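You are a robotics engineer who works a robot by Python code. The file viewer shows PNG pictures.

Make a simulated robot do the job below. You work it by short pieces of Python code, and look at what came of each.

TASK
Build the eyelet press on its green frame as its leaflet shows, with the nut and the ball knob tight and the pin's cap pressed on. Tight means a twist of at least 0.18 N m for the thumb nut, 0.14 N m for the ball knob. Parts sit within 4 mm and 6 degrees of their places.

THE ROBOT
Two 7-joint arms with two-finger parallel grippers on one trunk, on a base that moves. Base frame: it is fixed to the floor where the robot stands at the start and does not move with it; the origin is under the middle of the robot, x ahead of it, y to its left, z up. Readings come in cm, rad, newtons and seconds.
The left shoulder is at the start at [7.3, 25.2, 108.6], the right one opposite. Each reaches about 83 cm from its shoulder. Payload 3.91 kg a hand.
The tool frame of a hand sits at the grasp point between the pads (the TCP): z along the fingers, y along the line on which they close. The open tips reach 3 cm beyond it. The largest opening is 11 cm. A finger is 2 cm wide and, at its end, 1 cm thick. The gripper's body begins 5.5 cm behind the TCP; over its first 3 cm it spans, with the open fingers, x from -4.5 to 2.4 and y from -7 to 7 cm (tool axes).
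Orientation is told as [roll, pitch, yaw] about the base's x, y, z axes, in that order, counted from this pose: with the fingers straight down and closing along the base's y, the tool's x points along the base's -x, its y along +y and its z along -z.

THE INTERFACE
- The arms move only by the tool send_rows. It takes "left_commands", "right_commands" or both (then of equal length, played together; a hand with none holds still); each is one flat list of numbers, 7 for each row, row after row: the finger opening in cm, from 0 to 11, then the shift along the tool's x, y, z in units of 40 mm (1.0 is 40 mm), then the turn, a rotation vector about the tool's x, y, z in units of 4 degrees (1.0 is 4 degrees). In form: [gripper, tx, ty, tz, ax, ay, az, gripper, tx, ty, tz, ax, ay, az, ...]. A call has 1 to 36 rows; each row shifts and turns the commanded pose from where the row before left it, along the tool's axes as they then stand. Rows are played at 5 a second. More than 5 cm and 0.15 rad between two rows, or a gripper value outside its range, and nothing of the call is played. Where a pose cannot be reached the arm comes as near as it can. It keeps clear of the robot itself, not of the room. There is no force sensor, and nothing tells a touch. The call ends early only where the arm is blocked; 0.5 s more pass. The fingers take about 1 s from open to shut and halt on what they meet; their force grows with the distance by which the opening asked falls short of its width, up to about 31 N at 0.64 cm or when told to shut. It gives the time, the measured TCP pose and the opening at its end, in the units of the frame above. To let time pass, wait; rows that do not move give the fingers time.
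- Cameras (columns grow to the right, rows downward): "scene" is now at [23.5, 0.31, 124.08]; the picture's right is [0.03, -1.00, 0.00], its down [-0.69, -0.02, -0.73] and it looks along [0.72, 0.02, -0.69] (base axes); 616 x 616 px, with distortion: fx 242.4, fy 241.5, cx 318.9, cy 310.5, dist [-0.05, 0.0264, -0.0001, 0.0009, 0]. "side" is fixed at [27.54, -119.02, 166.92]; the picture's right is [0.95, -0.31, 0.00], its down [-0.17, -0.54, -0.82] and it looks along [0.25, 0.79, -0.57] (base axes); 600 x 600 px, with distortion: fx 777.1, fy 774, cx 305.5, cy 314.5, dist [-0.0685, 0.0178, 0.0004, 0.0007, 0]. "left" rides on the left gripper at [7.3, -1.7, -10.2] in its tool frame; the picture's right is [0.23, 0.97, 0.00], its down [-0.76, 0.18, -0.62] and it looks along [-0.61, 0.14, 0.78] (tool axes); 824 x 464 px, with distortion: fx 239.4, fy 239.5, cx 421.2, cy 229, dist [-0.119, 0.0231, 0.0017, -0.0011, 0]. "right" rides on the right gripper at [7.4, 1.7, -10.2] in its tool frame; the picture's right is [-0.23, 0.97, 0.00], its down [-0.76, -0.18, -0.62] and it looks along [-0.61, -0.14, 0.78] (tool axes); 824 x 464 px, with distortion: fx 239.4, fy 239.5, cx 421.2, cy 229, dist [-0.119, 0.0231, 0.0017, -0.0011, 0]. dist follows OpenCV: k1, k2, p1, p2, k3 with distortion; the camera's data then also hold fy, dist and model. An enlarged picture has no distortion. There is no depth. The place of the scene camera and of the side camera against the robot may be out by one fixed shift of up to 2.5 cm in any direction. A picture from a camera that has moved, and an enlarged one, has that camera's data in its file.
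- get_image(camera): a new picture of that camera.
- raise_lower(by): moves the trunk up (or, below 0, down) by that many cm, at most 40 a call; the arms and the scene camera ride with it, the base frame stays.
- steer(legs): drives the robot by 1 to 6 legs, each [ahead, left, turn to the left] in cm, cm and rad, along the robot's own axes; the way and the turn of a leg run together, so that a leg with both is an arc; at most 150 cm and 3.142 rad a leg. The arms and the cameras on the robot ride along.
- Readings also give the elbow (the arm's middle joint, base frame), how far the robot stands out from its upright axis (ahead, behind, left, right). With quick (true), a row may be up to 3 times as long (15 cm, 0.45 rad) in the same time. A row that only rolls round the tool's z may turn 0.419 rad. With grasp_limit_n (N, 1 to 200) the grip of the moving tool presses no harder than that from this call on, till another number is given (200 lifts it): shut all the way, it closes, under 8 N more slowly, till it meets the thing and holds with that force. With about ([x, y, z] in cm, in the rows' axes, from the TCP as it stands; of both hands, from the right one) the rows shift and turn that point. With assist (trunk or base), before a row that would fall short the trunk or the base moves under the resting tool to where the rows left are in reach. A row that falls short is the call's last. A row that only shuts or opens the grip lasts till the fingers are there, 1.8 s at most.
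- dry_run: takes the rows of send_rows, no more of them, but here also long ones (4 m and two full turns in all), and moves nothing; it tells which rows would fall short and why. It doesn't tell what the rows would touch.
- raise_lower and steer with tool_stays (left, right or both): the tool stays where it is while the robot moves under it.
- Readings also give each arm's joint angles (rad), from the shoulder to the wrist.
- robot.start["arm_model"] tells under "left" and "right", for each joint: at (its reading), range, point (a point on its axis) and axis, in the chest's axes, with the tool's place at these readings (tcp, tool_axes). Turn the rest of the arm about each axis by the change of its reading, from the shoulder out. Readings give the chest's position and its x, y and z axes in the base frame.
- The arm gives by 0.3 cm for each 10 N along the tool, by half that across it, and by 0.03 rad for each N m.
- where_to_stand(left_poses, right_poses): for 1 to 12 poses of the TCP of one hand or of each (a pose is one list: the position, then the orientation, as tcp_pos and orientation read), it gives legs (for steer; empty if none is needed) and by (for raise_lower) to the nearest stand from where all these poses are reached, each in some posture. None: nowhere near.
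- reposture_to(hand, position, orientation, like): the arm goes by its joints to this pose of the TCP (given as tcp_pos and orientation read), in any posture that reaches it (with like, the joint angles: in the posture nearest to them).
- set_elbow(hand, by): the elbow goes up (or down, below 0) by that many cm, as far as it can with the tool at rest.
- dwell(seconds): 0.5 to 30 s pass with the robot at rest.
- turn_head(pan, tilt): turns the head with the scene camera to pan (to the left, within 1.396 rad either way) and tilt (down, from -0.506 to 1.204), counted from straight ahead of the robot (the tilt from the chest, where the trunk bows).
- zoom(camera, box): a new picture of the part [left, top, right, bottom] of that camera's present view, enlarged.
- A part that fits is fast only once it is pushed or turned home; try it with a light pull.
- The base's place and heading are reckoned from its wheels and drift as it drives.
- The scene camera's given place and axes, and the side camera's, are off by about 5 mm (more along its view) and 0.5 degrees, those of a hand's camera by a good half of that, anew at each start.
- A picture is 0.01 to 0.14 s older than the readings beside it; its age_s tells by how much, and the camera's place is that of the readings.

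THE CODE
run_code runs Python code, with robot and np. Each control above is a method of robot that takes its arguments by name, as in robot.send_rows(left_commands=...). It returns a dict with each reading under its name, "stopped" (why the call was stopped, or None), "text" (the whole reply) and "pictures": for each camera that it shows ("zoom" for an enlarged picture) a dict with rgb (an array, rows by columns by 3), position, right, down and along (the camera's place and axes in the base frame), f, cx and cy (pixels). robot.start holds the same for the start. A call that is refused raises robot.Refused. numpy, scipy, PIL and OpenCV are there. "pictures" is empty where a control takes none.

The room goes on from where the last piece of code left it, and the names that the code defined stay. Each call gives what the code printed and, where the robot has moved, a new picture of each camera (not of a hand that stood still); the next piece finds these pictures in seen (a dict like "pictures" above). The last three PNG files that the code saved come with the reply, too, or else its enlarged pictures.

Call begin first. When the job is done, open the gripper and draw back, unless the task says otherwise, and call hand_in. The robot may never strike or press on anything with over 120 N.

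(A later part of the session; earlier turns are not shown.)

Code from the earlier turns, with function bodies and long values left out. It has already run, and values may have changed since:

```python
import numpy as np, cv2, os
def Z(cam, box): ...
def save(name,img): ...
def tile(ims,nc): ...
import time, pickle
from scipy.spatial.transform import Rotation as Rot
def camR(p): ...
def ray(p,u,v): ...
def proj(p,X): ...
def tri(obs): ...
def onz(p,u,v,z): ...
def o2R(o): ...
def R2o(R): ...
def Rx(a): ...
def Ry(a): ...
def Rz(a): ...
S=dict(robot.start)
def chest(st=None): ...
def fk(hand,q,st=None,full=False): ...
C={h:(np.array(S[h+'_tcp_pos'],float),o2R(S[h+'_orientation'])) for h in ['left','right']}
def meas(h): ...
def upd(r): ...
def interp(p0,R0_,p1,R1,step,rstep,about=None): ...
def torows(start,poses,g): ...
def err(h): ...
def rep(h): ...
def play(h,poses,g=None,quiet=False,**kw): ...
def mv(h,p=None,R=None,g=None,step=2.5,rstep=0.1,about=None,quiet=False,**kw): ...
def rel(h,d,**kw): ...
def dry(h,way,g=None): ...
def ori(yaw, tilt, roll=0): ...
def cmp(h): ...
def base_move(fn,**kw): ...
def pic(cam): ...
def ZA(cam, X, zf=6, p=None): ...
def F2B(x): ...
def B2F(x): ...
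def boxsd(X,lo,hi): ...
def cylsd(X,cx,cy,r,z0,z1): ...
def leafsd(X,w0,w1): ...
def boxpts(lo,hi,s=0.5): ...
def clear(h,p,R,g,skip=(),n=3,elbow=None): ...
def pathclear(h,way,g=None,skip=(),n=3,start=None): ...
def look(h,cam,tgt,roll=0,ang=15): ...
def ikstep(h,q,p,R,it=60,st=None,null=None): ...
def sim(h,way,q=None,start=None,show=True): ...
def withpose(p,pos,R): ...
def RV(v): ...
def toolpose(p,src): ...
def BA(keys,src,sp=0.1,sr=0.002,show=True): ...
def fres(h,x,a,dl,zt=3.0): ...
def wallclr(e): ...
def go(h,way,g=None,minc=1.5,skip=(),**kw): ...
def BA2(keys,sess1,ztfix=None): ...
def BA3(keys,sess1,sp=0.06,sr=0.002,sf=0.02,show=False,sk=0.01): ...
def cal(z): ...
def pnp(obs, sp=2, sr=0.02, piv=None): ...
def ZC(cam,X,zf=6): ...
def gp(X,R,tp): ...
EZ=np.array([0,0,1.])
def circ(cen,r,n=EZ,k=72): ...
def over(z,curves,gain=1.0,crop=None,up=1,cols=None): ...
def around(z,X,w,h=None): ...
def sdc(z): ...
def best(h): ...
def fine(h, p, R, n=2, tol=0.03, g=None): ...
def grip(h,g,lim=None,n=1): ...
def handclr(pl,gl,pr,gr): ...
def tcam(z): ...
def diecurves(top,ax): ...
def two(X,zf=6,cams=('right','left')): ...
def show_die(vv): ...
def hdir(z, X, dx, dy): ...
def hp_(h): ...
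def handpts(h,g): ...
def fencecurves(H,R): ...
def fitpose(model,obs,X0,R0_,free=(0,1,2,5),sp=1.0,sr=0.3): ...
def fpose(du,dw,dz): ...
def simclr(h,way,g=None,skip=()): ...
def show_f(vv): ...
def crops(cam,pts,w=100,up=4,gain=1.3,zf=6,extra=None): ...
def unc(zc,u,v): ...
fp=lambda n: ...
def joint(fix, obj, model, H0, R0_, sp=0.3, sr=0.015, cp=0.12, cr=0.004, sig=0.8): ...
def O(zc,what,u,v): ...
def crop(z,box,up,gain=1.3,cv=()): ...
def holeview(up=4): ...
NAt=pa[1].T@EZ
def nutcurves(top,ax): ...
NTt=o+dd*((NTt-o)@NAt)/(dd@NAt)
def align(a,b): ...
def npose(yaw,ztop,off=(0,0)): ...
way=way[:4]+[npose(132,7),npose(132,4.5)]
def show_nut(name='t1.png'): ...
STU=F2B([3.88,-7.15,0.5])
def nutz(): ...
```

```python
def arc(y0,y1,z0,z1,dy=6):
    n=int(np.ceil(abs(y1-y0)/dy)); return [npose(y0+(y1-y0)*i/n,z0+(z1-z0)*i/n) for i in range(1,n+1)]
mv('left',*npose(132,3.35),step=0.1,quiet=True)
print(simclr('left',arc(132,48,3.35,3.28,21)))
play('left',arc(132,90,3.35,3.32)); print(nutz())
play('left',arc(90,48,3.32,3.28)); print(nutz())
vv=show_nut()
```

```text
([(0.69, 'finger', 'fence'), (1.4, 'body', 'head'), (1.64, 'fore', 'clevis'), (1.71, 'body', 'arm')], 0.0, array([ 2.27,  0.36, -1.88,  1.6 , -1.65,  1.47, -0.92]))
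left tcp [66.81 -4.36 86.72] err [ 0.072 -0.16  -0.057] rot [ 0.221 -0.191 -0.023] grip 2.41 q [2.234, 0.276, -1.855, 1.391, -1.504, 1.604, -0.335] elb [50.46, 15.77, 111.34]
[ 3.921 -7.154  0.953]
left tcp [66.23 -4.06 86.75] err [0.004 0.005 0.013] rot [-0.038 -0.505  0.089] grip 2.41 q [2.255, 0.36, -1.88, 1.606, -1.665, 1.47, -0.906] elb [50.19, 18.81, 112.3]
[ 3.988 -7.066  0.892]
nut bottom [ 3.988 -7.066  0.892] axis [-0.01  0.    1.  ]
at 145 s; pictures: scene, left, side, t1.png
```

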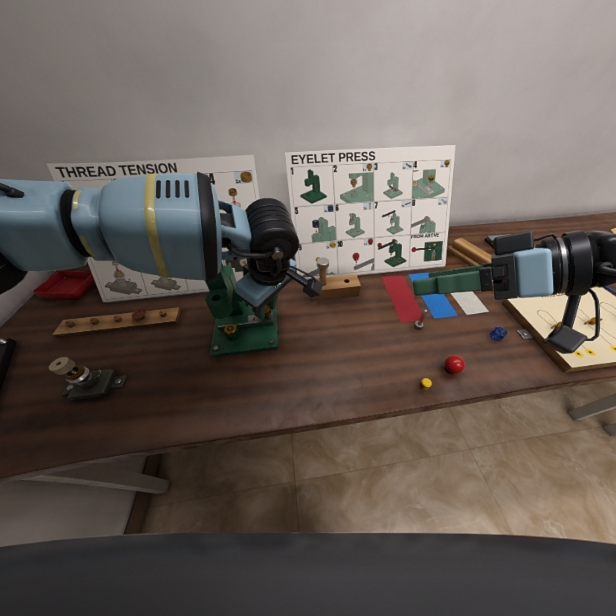

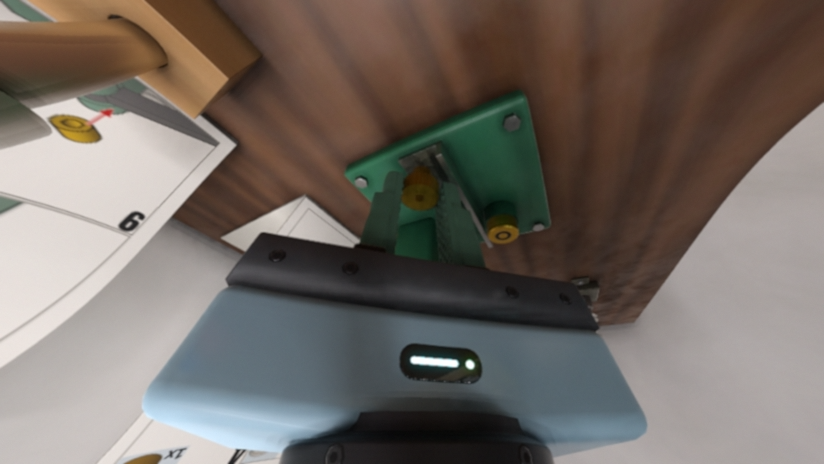

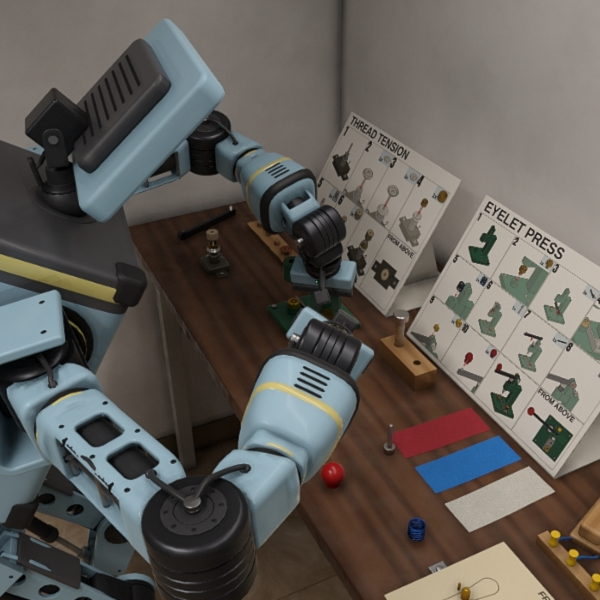

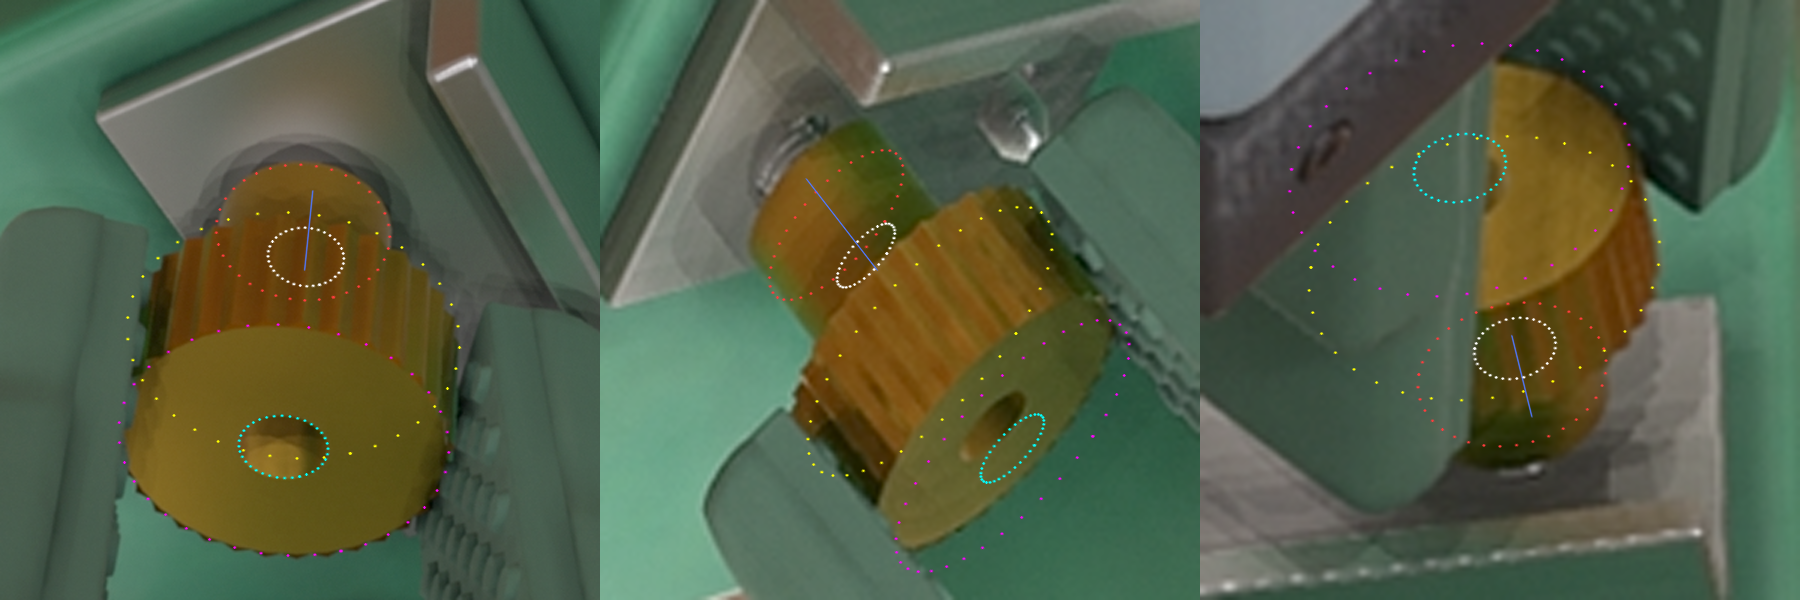

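```python
STU=F2B([3.92,-7.12,0.5])
def gapview():
    z=ZC('right',STU+[0,0,1.0],6); return crop(z,around(z,STU+[0,0,1.0],130),3.5)
def stroke(z0,z1,y0=132,y1=48,lim=20,yb=None):
    grip('left',3.3)
    yb=48 if yb is None else yb
    play('left',arc(yb,y0,z0+0.1,z0+0.1,8),quiet=True)
    grip('left',0,lim)
    play('left',arc(y0,y1,z0,z1),quiet=True); print('after',nutz(),err('left'),S['left_grip_width'])
ims=[gapview()]
for k in range(3):
    stroke(3.25-0.05*k,3.2-0.05*k); ims.append(gapview())
save('t1.png',tile(ims,4))
```

```text
grip left 3.29 err [ 0.044  0.085 -0.317] [-0.047  0.099  0.113]
grip left 2.51 err [ 0.105 -0.108 -0.137] [ 0.103 -0.134 -0.182]
after [ 3.976 -7.106  0.733] (array([-0.021,  0.079, -0.107]), array([-0.007, -0.459,  0.162])) 2.39
grip left 3.28 err [-0.071 -0.031 -0.297] [ 0.115 -0.276 -0.006]
grip left 2.49 err [-0.065  0.002 -0.067] [ 0.204 -0.443  0.029]
after [ 3.973 -7.111  0.836] (array([ 0.089, -0.081, -0.007]), array([ 0.113, -0.075, -0.189])) 2.48
grip left 3.26 err [ 0.099 -0.131  0.013] [ 0.003 -0.134  0.01 ]
grip left 2.47 err [0.115 0.032 0.033] [ 0.193 -0.284  0.002]
after [ 3.849 -7.163  0.916] (array([-0.161, -0.111,  0.223]), array([-0.137, -0.24 ,  0.021])) 2.46
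at 167 s; pictures: scene, side, t1.png
```

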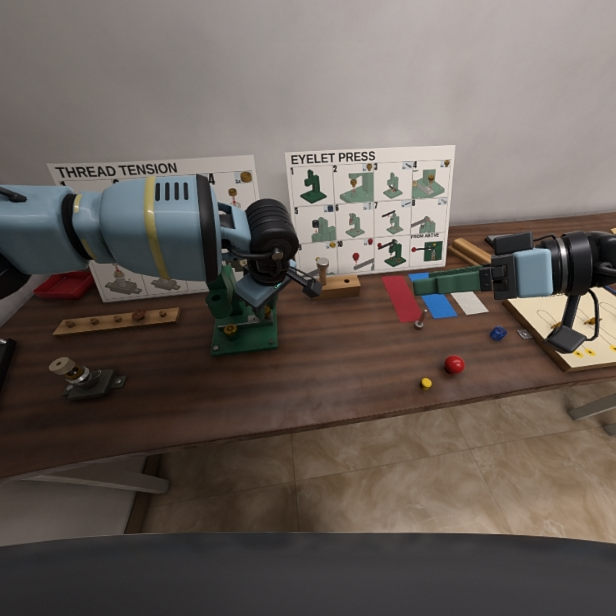

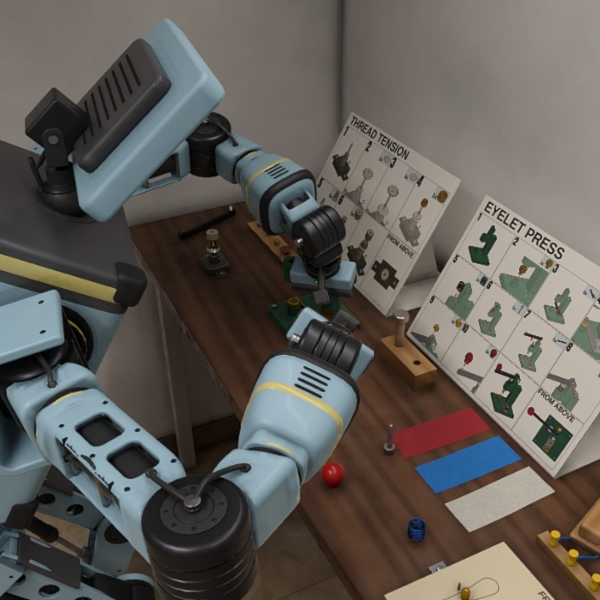

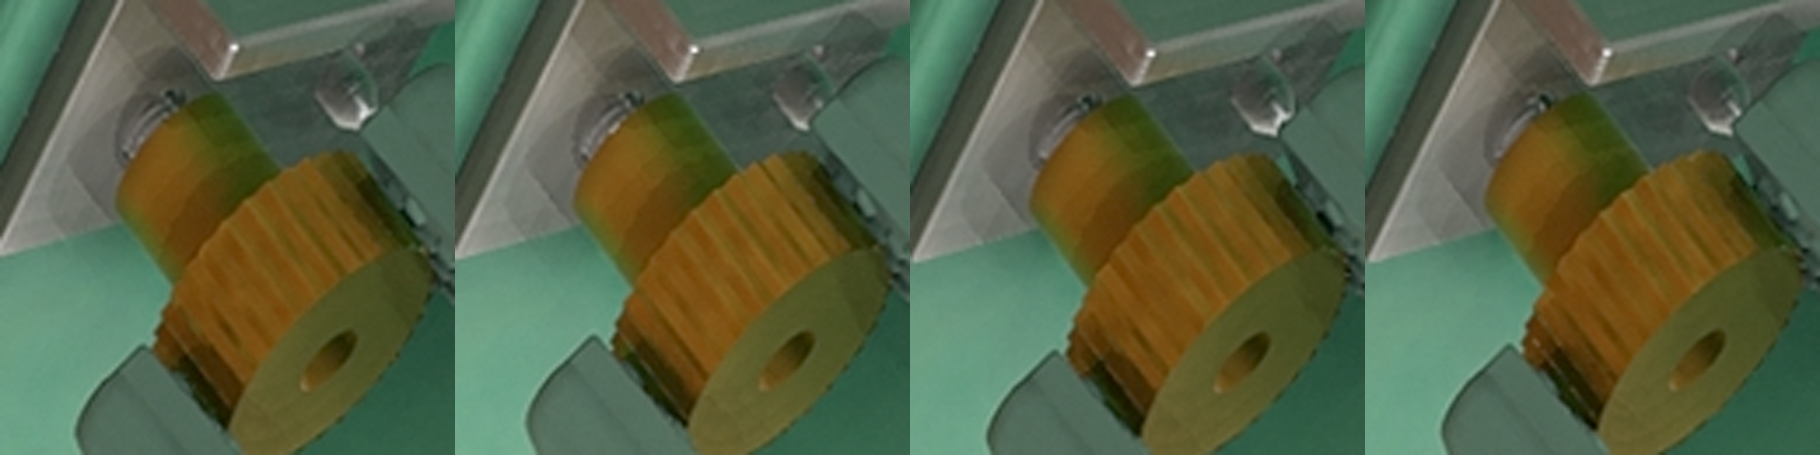

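```python
def gq(g,lim=None):
    kw={} if lim is None else {'grasp_limit_n':lim}
    play('left',[C['left']],g,quiet=True,**kw)
def stroke(z0,lim=12,y0=132,y1=48,yb=48):
    gq(3.3); play('left',arc(yb,y0,z0,z0,8.4),quiet=True); gq(0,lim)
    play('left',arc(y0,y1,z0,z0-0.05,7),quiet=True); e,a=err('left'); print('after',nutz(),a,S['left_grip_width'])
ims=[]; t0=time.time()
for k in range(8):
    stroke(3.25-0.015*k)
    if k%2: ims.append(gapview())
save('t1.png',tile(ims,4)); print(time.time()-t0)
```

```text
after [ 3.971 -7.192  0.863] [ 0.023 -0.414  0.005] 2.39
after [ 4.07  -7.071  0.826] [ 0.196 -0.464 -0.094] 2.39
after [ 4.05  -7.019  0.78 ] [ 0.115 -0.276  0.109] 2.4
after [ 3.942 -7.155  0.775] [-0.232 -0.176 -0.093] 2.4
after [ 3.911 -7.192  0.684] [-0.439  0.029  0.266] 2.41
after [ 3.867 -7.142  0.6  ] [-0.298  0.136  0.025] 2.38
after [ 3.881 -7.157  0.608] [-0.393  0.2    0.025] 2.42
after [ 4.043 -6.958  0.589] [-0.469 -0.017  0.194] 2.38
85.07803702354431
at 220 s; pictures: scene, side, t1.png
```

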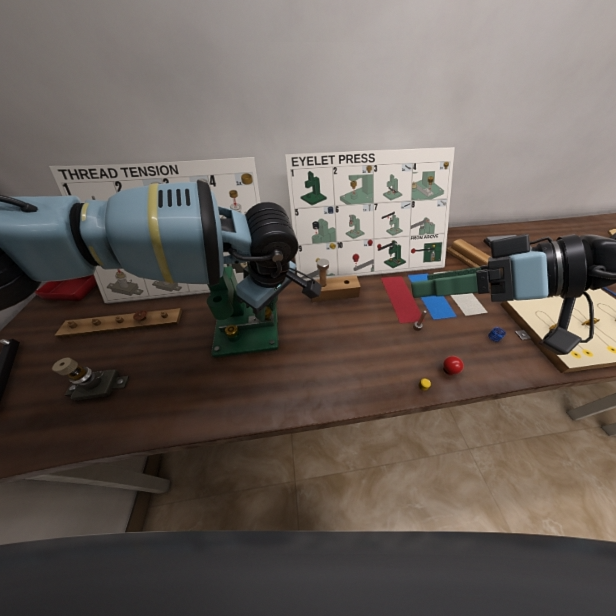

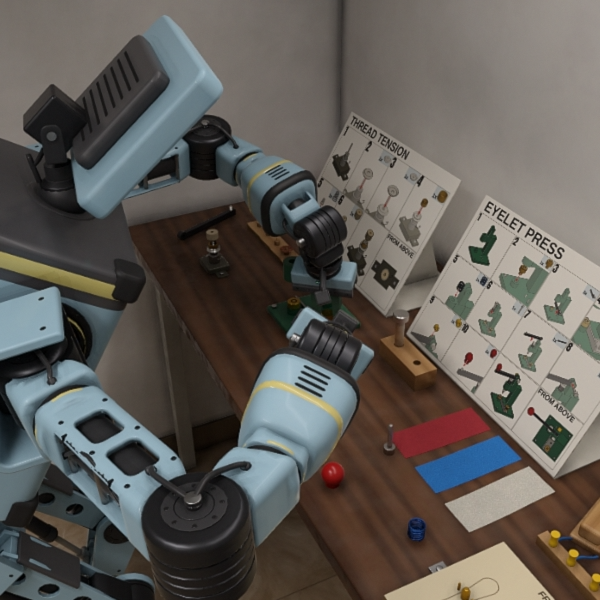

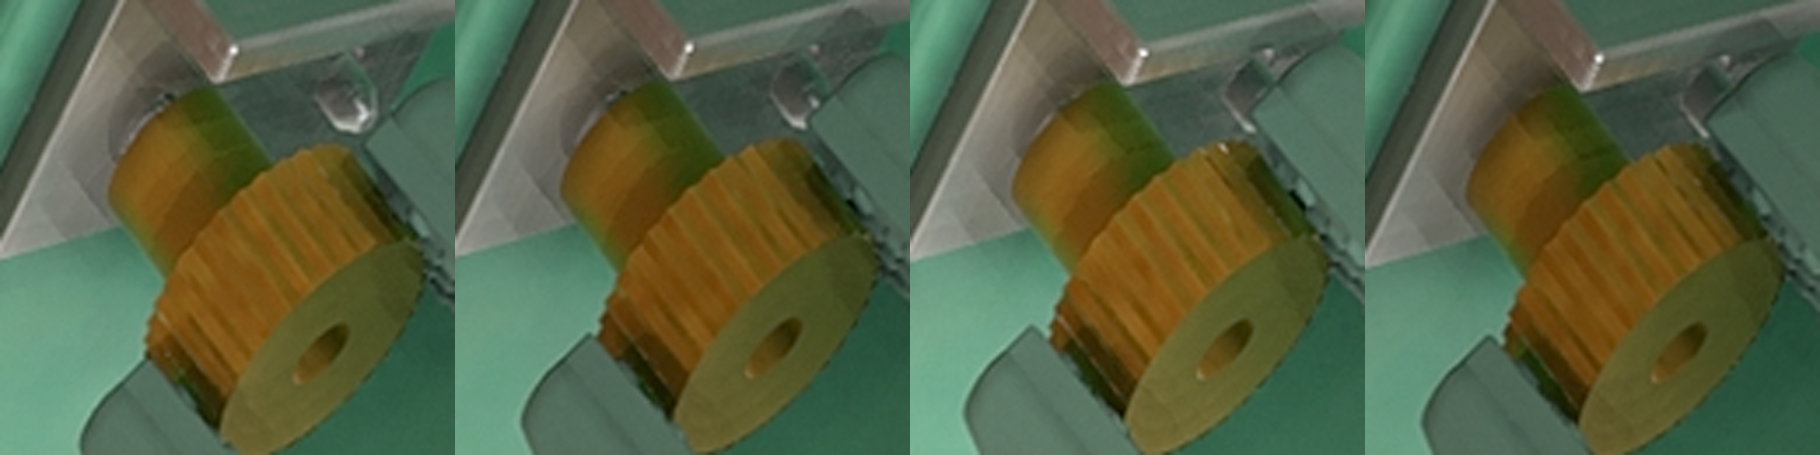

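```python
ims=[]
for k in range(6):
    stroke(3.2)
    if k%2: ims.append(gapview())
z=ZC('left',STU+[0,0,1.3],6); ims.append(crop(z,around(z,STU+[0,0,1.3],400),455/400))
save('t1.png',tile(ims,4))
```

```text
after [ 4.003 -7.015  0.521] [-0.377  0.122  0.067] 2.39
after [ 3.966 -7.07   0.464] [-0.254  0.304  0.414] 2.39
after [ 3.905 -7.172  0.544] [-0.475  0.386  0.284] 2.42
after [ 3.927 -7.093  0.465] [-0.413  0.478  0.372] 2.37
after [ 3.878 -7.202  0.538] [-0.681  0.592  0.242] 2.42
after [ 3.913 -7.159  0.455] [-0.477  0.589  0.214] 2.37
at 260 s; pictures: scene, side, t1.png
```

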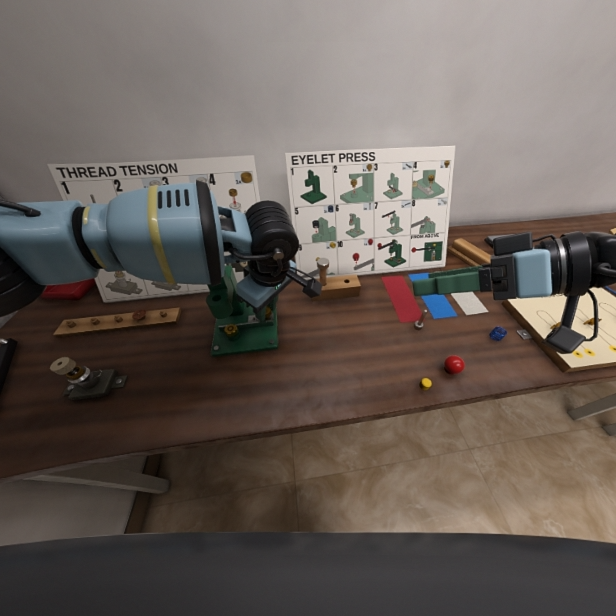

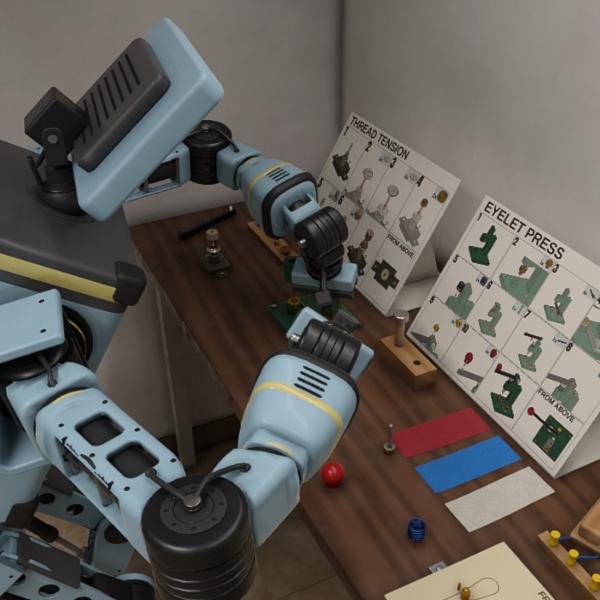

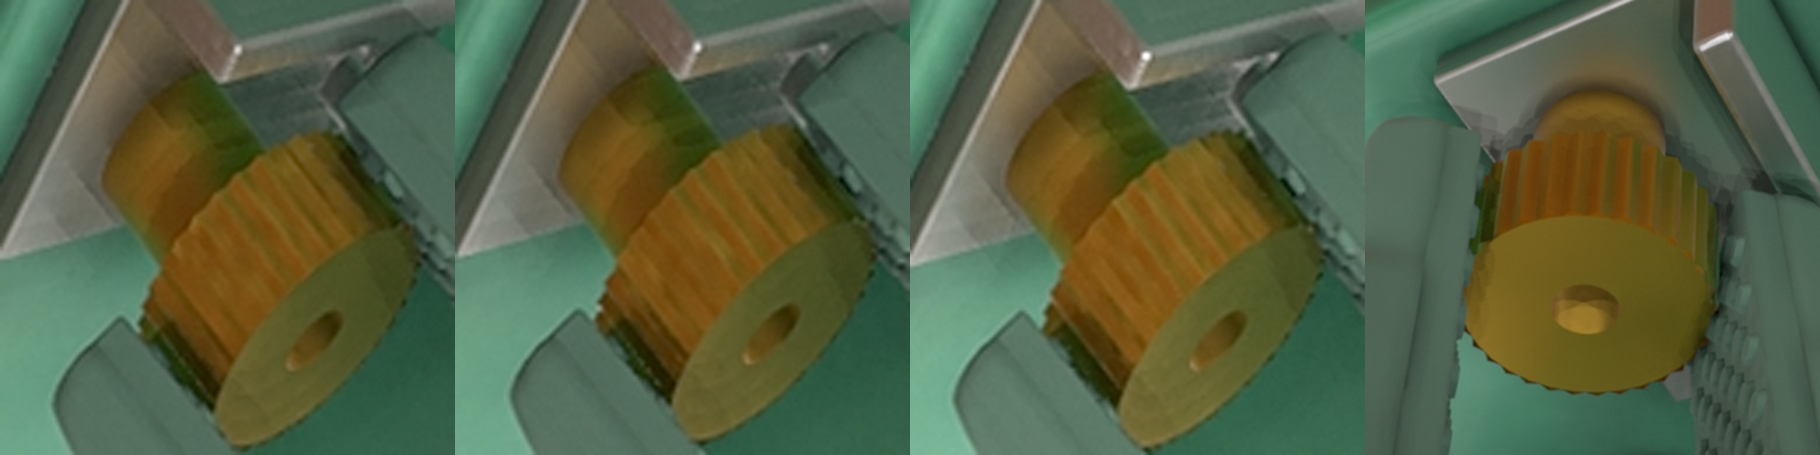

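```python
def resync(h,dirs=((0,0,0.3),(0,0,0.3),(0,0,-0.3),(0,0,-0.3))):
    E=[];A=[]
    for d_ in dirs:
        rel(h,d_,quiet=True); p,R=best(h); E.append(p-C[h][0]); A.append(Rot.from_matrix(R@C[h][1].T).as_rotvec())
    e=np.mean(E,0);a=np.mean(A,0); print('resync',h,e,np.degrees(a),'spread',np.std(E,0),np.degrees(np.std(A,0)))
    C[h]=(C[h][0]+e,RV(a)@C[h][1])
gq(3.3); rel('left',[0,0,0.2],quiet=True); resync('left')
mv('left',*npose(48,3.1),quiet=True)
ims=[]
for k in range(3):
    stroke(3.05); ims.append(gapview())
save('t1.png',tile(ims,4))
```

```text
resync left [ 0.145  0.055 -0.418] [-0.414  0.566  0.233] spread [0.046 0.019 0.023] [0.013 0.037 0.02 ]
after [ 3.93  -7.183  0.688] [-0.31  -0.19   0.235] 2.41
after [ 3.97  -7.084  0.655] [-0.028 -0.18  -0.063] 2.5
after [ 4.006 -7.053  0.538] [-0.439  0.029  0.152] 2.43
at 285 s; pictures: scene, side, t1.png
```

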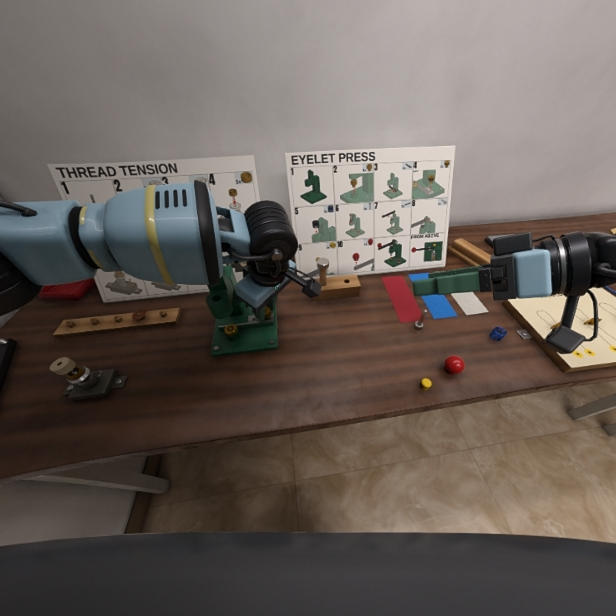

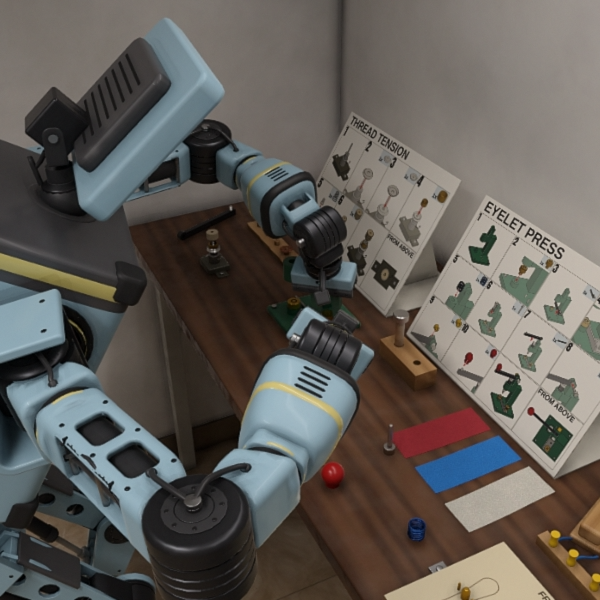

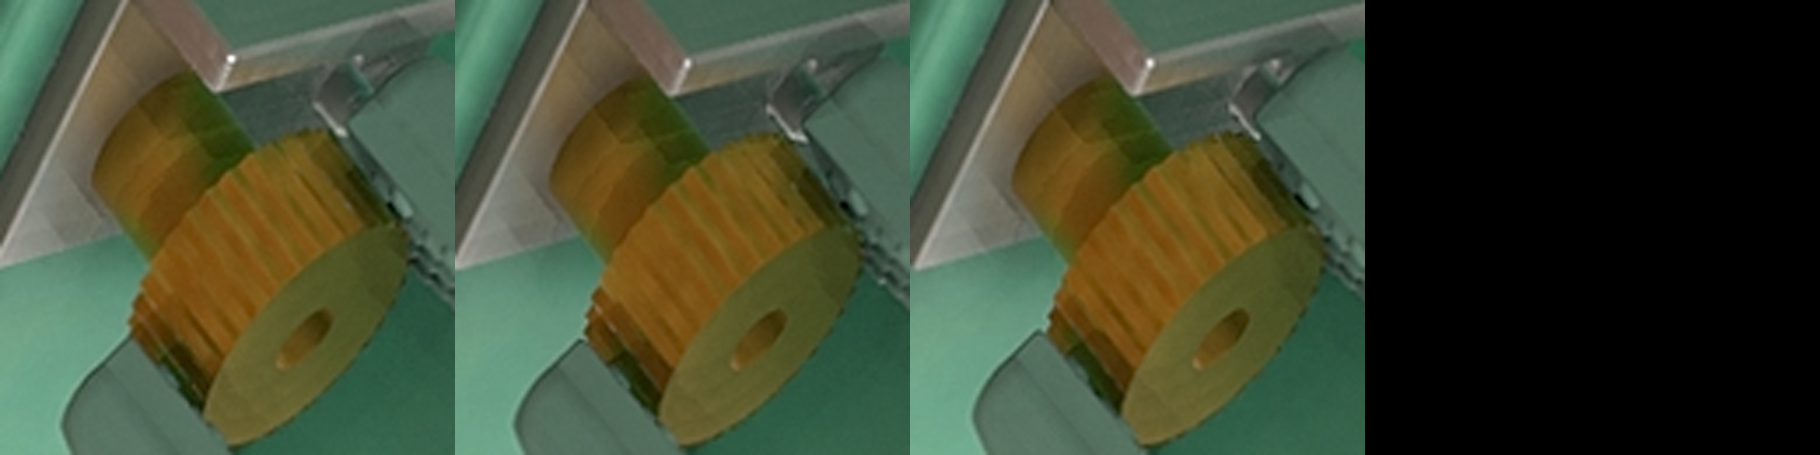

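```python
def watch_stroke(z0,lim,y0=132,y1=48,dy=7,yb=48):
    gq(3.3); play('left',arc(yb,y0,z0,z0,8.4),quiet=True); gq(0,lim)
    strips=[];rz=[]
    p,R=best('left'); X=p+R@NTt
    pz=cal(hp_('left')); u,v=proj(pz,X); box=[u-69,v-46,u+68,v+31]
    ys=np.arange(y0,y1-0.1,-dy)
    for i,y_ in enumerate(ys):
        if i: play('left',[npose(y_,z0-0.03)],quiet=True)
        z=Z('left',box); strips.append(z['rgb'][170:205,290:540]); p,R=best('left')
        rz.append(np.degrees(Rot.from_matrix(R@C['left'][1].T).as_rotvec())[2])
    print('rot z lag',np.round(rz,2),S['left_grip_width'],nutz())
    im=np.vstack(strips); im=np.clip(255*(im/255.)**(1/1.6),0,255).astype(np.uint8)
    return cv2.resize(im,None,fx=2,fy=1.5,interpolation=cv2.INTER_CUBIC)
a=watch_stroke(3.1,12); b=watch_stroke(3.1,12)
save('t1.png',tile([a,b,gapview()],3))
```

```text
rot z lag [0.28 0.24 0.43 0.32 0.47 0.36 0.36 0.3  0.33 0.38 0.16 0.21 0.28] 2.44 [ 3.962 -7.104  0.659]
rot z lag [0.04 0.34 0.38 0.43 0.15 0.31 0.36 0.04 0.75 0.31 0.02 0.15 0.04] 2.44 [ 3.922 -7.085  0.677]
at 307 s; pictures: scene, side, t1.png
```

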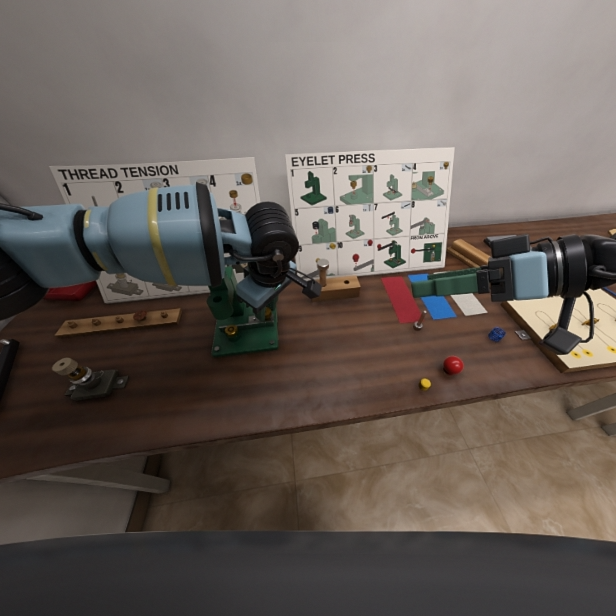

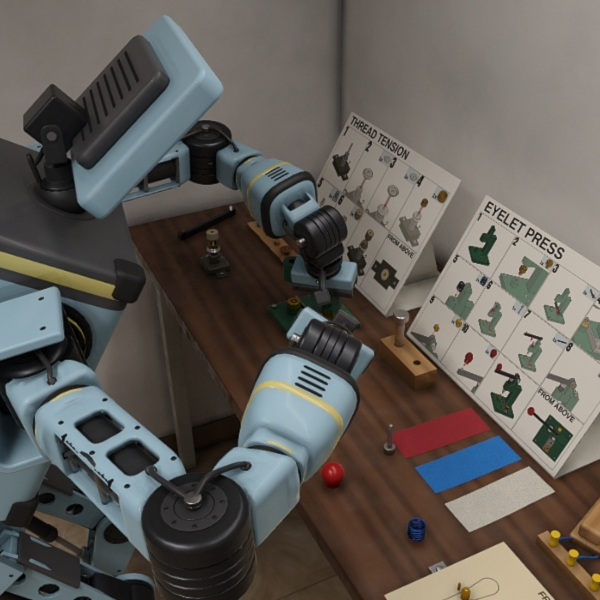

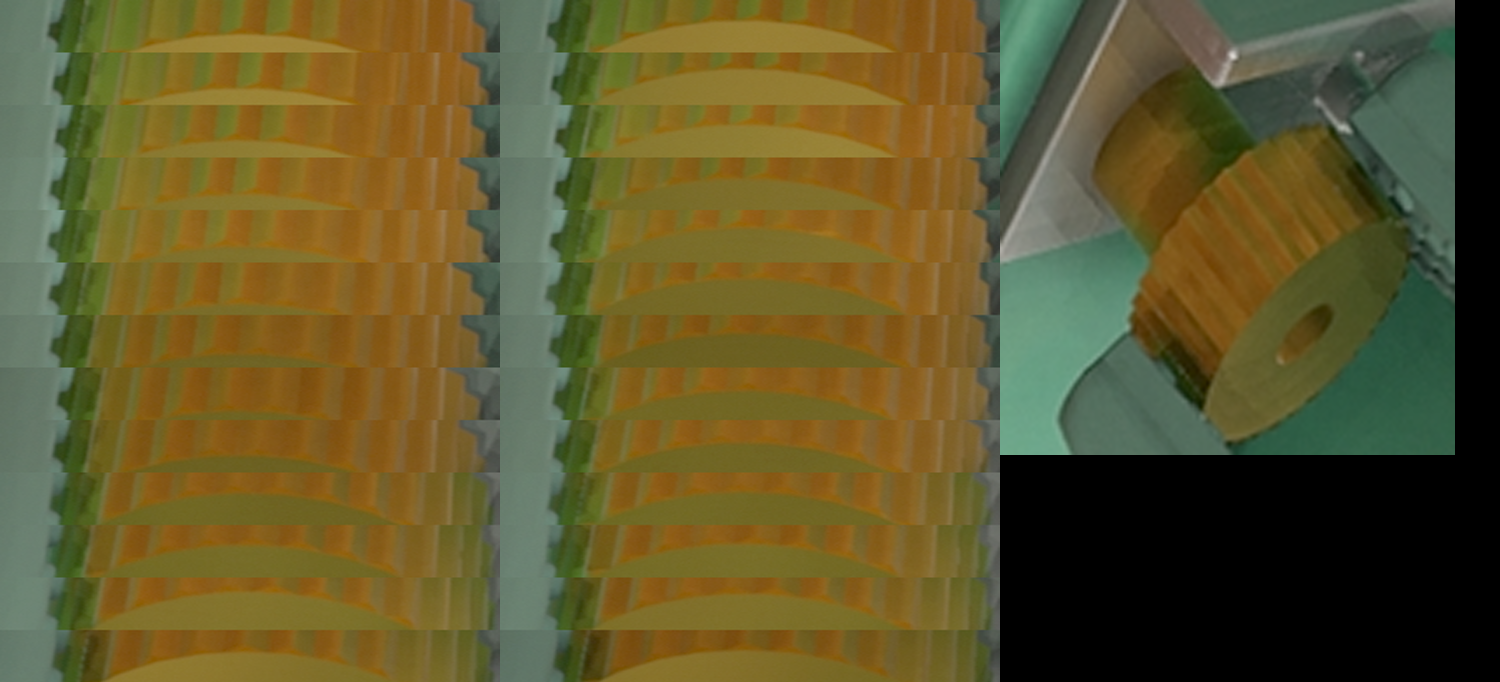

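```python
def prof(im):
    b=im[135:165,330:500].astype(float)
    b=np.stack([np.roll(b[i],int(round(0.09*(i-15))),0) for i in range(len(b))]).mean(0)
    g=np.abs(np.diff(b,axis=0)).sum(1); return g-g.mean()
def shift(a,b):
    cs=[np.corrcoef(a[12:-12],np.roll(b,-s)[12:-12])[0,1] for s in range(-10,11)]; return int(np.argmax(cs))-10
def watch_stroke(z0,lim,y0=132,y1=48,dy=7,yb=48,stop=True):
    gq(3.3); play('left',arc(yb,y0,z0,z0,8.4),quiet=True); gq(0,lim)
    strips=[];rz=[];sh=[];pr=None
    p,R=best('left'); X=p+R@NTt
    pz=cal(hp_('left')); u,v=proj(pz,X); box=[u-69,v-46,u+68,v+31]
    for i,y_ in enumerate(np.arange(y0,y1-0.1,-dy)):
        if i: play('left',[npose(y_,z0-0.03)],quiet=True)
        z=Z('left',box); strips.append(z['rgb'][130:170,290:540]); p,R=best('left')
        rz.append(np.degrees(Rot.from_matrix(R@C['left'][1].T).as_rotvec())[2])
        q=prof(z['rgb'])
        if pr is not None: sh.append(shift(pr,q))
        pr=q
    print('lag',np.round(rz,2),'shift',sh,S['left_grip_width'],nutz())
    im=np.vstack(strips); im=np.clip(255*(im/255.)**(1/1.4),0,255).astype(np.uint8)
    return cv2.resize(im,None,fx=1.6,fy=1.0,interpolation=cv2.INTER_CUBIC),sh
ims=[]
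for k in range(3):
    im,sh=watch_stroke(3.1,12); ims.append(im)
    if sum(abs(s)>3 for s in sh)>3: break
save('t1.png',tile(ims+[gapview()],4))
```

```text
lag [0.16 0.21 0.14 0.39 0.71 0.   0.05 0.49 0.42 0.46 0.53 0.52 0.28] shift [8, 7, -10, 9, 5, 8, -10, 7, 8, 7, 9, 6] 2.47 [ 3.926 -7.085  0.83 ]
at 319 s; pictures: scene, side, t1.png
```

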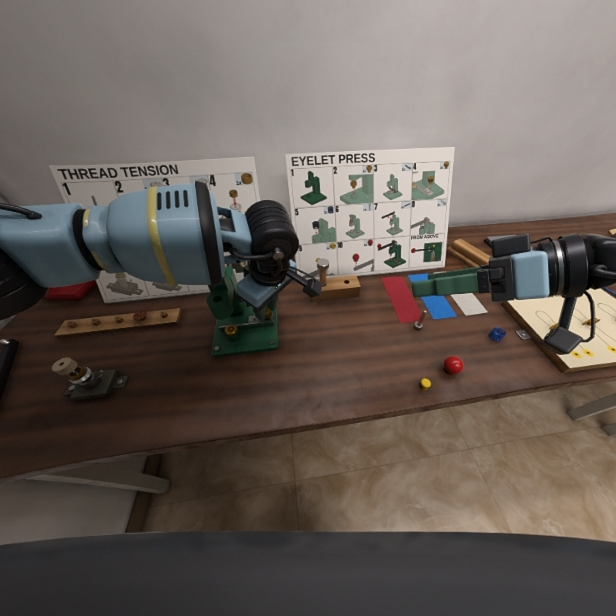

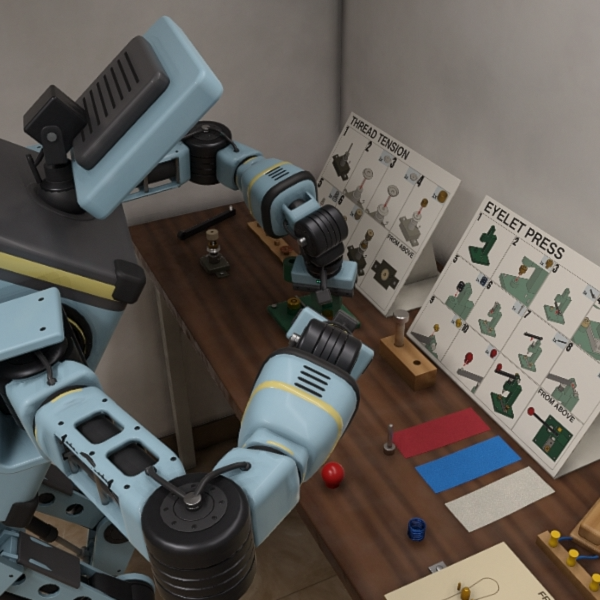

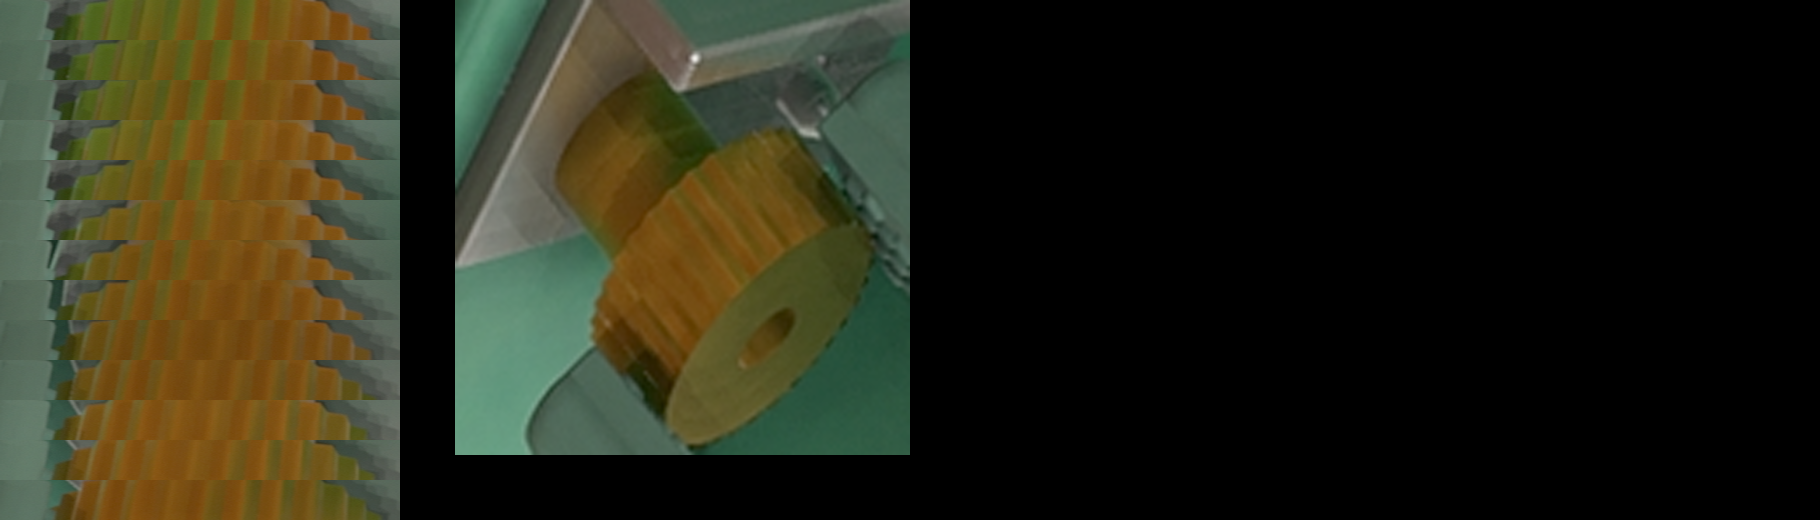

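```python
def free_lag(z0,ys):
    rz=[]
    for y_ in ys:
        play('left',[npose(y_,z0)],quiet=True); p,R=best('left'); rz.append(np.degrees(Rot.from_matrix(R@C['left'][1].T).as_rotvec())[2])
    print('free lag',np.round(rz,2),np.mean(rz))
gq(3.3); play('left',arc(48,123,3.05,3.05,8.4),quiet=True)
free_lag(3.05,np.arange(120,83,-3))
im,sh=watch_stroke(3.0,22,123,72,3,yb=84)
save('t1.png',tile([im,gapview()],2))
```

```text
free lag [0.38 0.24 0.2  0.21 0.15 0.45 0.32 0.29 0.2  0.43 0.24 0.2  0.16] 0.2658892490901596
lag [0.07 0.65 0.55 0.59 0.83 0.59 0.78 0.71 0.73 0.95 0.46 0.8  0.68 0.58 0.74 0.98 0.33 0.4 ] shift [-2, -5, -9, -2, -1, 0, -1, -1, 0, 0, 0, -4, -5, -5, -3, -6, -5] 2.5 [ 3.816 -7.293  0.693]
at 342 s; pictures: scene, left, side, t1.png
```

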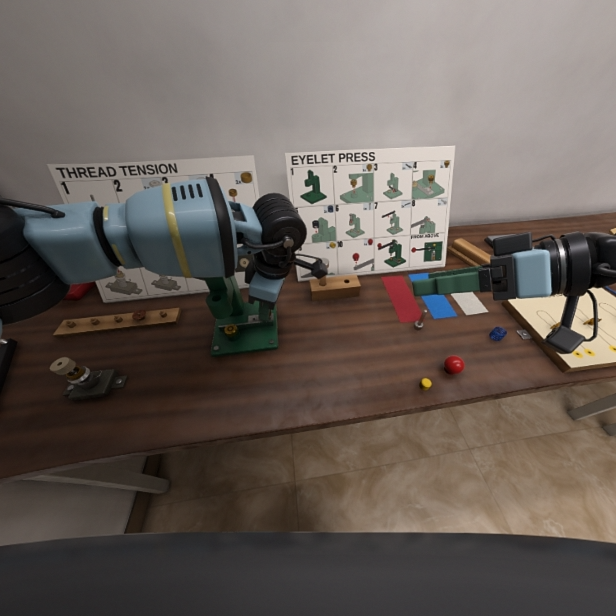

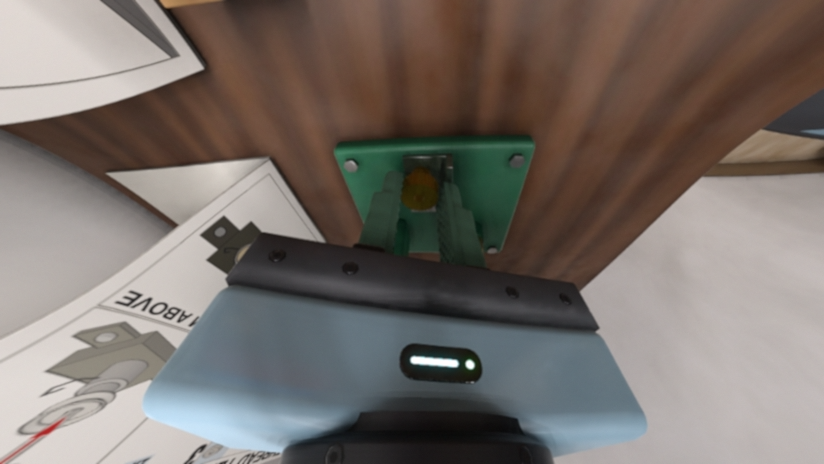

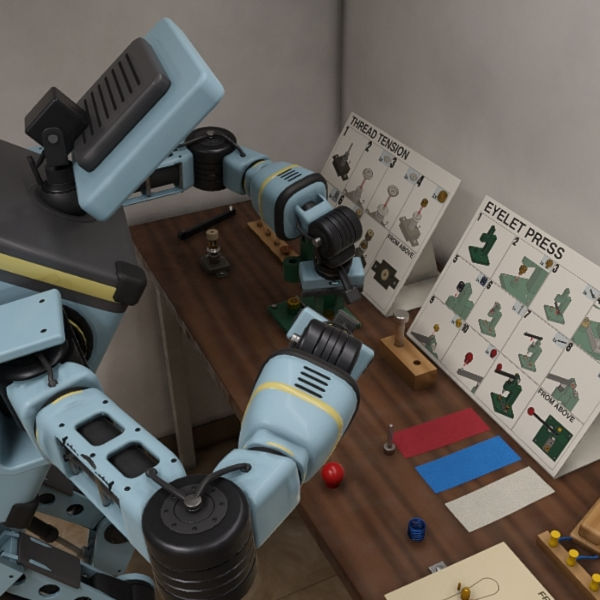

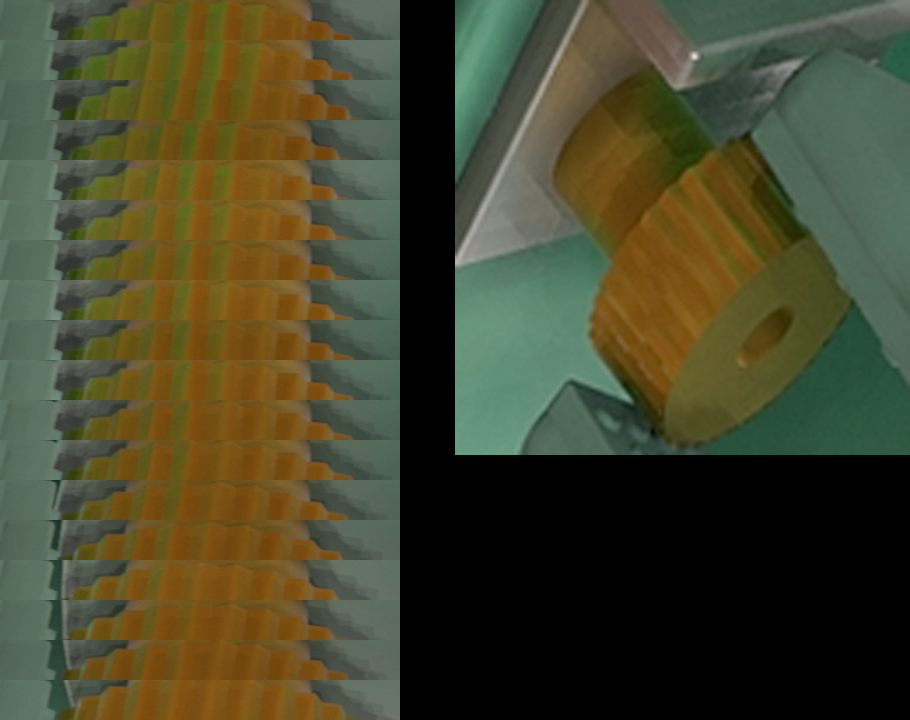

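```python
im,sh=watch_stroke(3.0,29,126,60,3,yb=72)
save('t1.png',tile([im,gapview()],2))
```

```text
lag [0.69 1.17 1.   0.96 0.97 0.7  1.13 1.01 1.03 1.05 0.79 1.15 1.11 1.   1.03 1.1  1.12 0.77 0.55 0.57 0.57 0.63 0.74] shift [-1, -1, 0, 0, 0, 0, 0, 0, 0, 0, 0, 0, 0, 0, -1, -5, -6, -6, -3, 0, 0, -1] 2.45 [ 3.726 -7.478  0.562]
at 356 s; pictures: scene, left, side, t1.png
```

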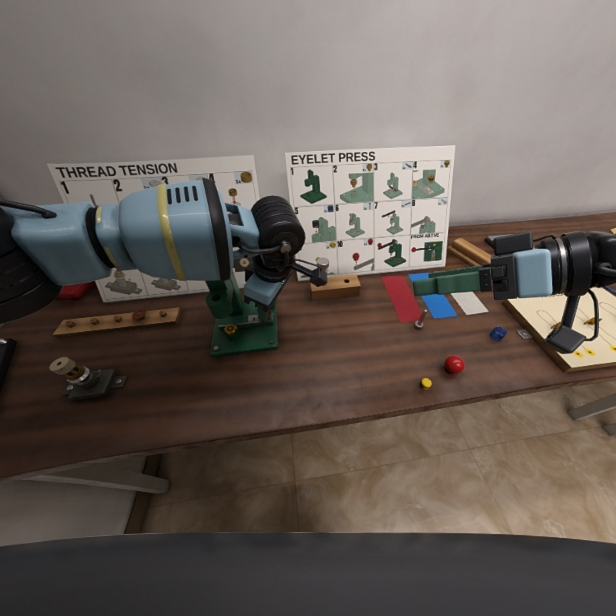

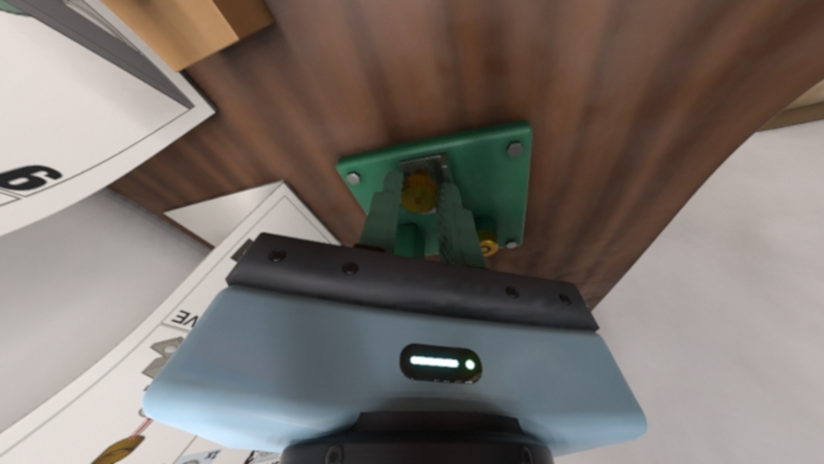

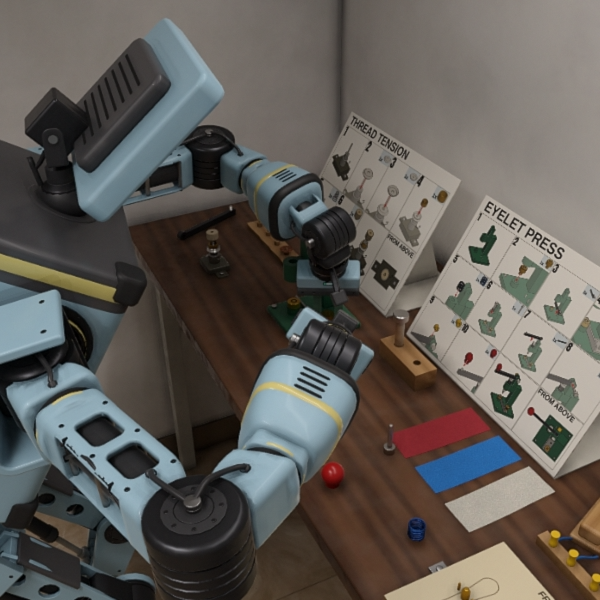

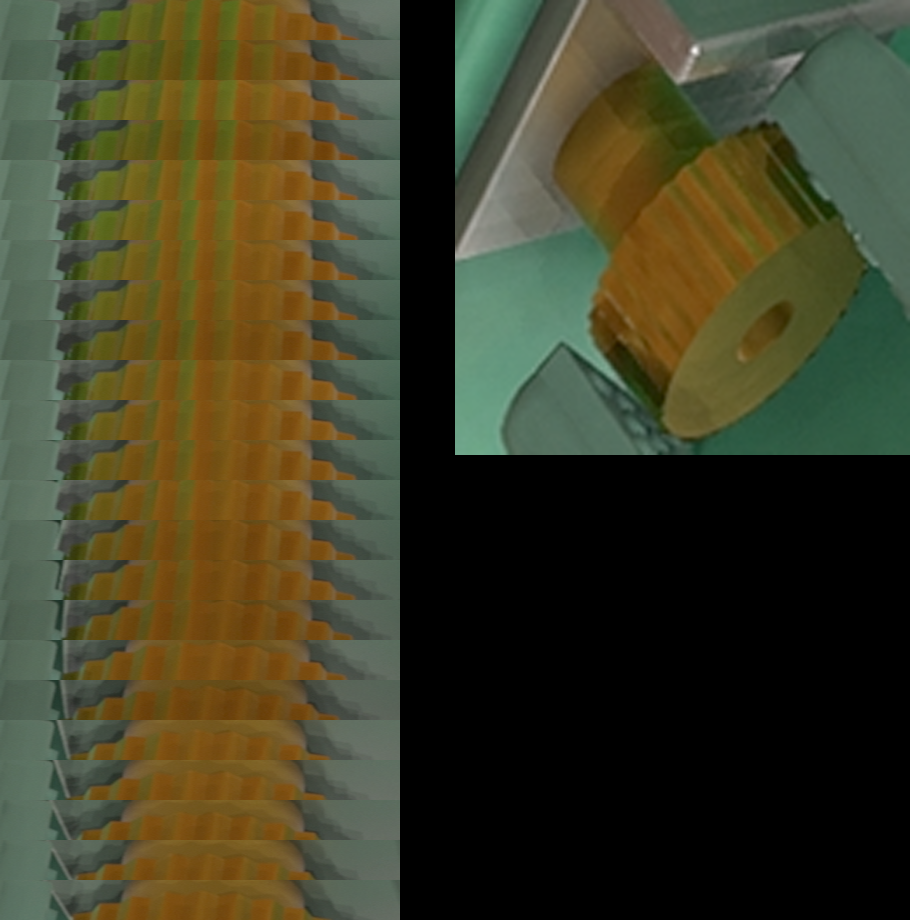

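```python
gq(3.5); print(nutz(),err('left'))
rel('left',[0,0,0.2],quiet=True); resync('left')
mv('left',*npose(60,3.1),quiet=True); play('left',arc(60,123,3.1,3.1,8.4),quiet=True)
free_lag(3.05,np.arange(120,101,-3)); print(nutz())
z=ZC('left',STU+[0,0,1.3],6); p,R=best('left'); top=STU+[0,0,2.35]
g0=gapview()
im,sh=watch_stroke(3.0,12,123,93,3,yb=102)
save('t1.png',tile([im,g0,over(z,nutcurves(top,EZ),1.4,around(z,STU+[0,0,1.3],400),1.2)],3))
```

```text
[ 4.038 -7.247  0.601] (array([ 0.095, -0.114, -0.057]), array([-0.906,  0.303,  0.516]))
resync left [ 0.117 -0.063 -0.093] [-0.763  0.151  0.568] spread [0.053 0.037 0.034] [0.008 0.027 0.02 ]
free lag [-0.22 -0.18 -0.23 -0.12 -0.36  0.04 -0.06] -0.16029104094824456
[ 3.922 -7.284  0.639]
lag [-0.06  0.08  0.43  0.37  0.12  0.05 -0.08 -0.25 -0.07 -0.01 -0.01] shift [-5, -3, -6, -8, -6, -6, -6, -5, -3, -4] 2.48 [ 3.982 -7.17   0.595]
at 375 s; pictures: scene, left, side, t1.png
```

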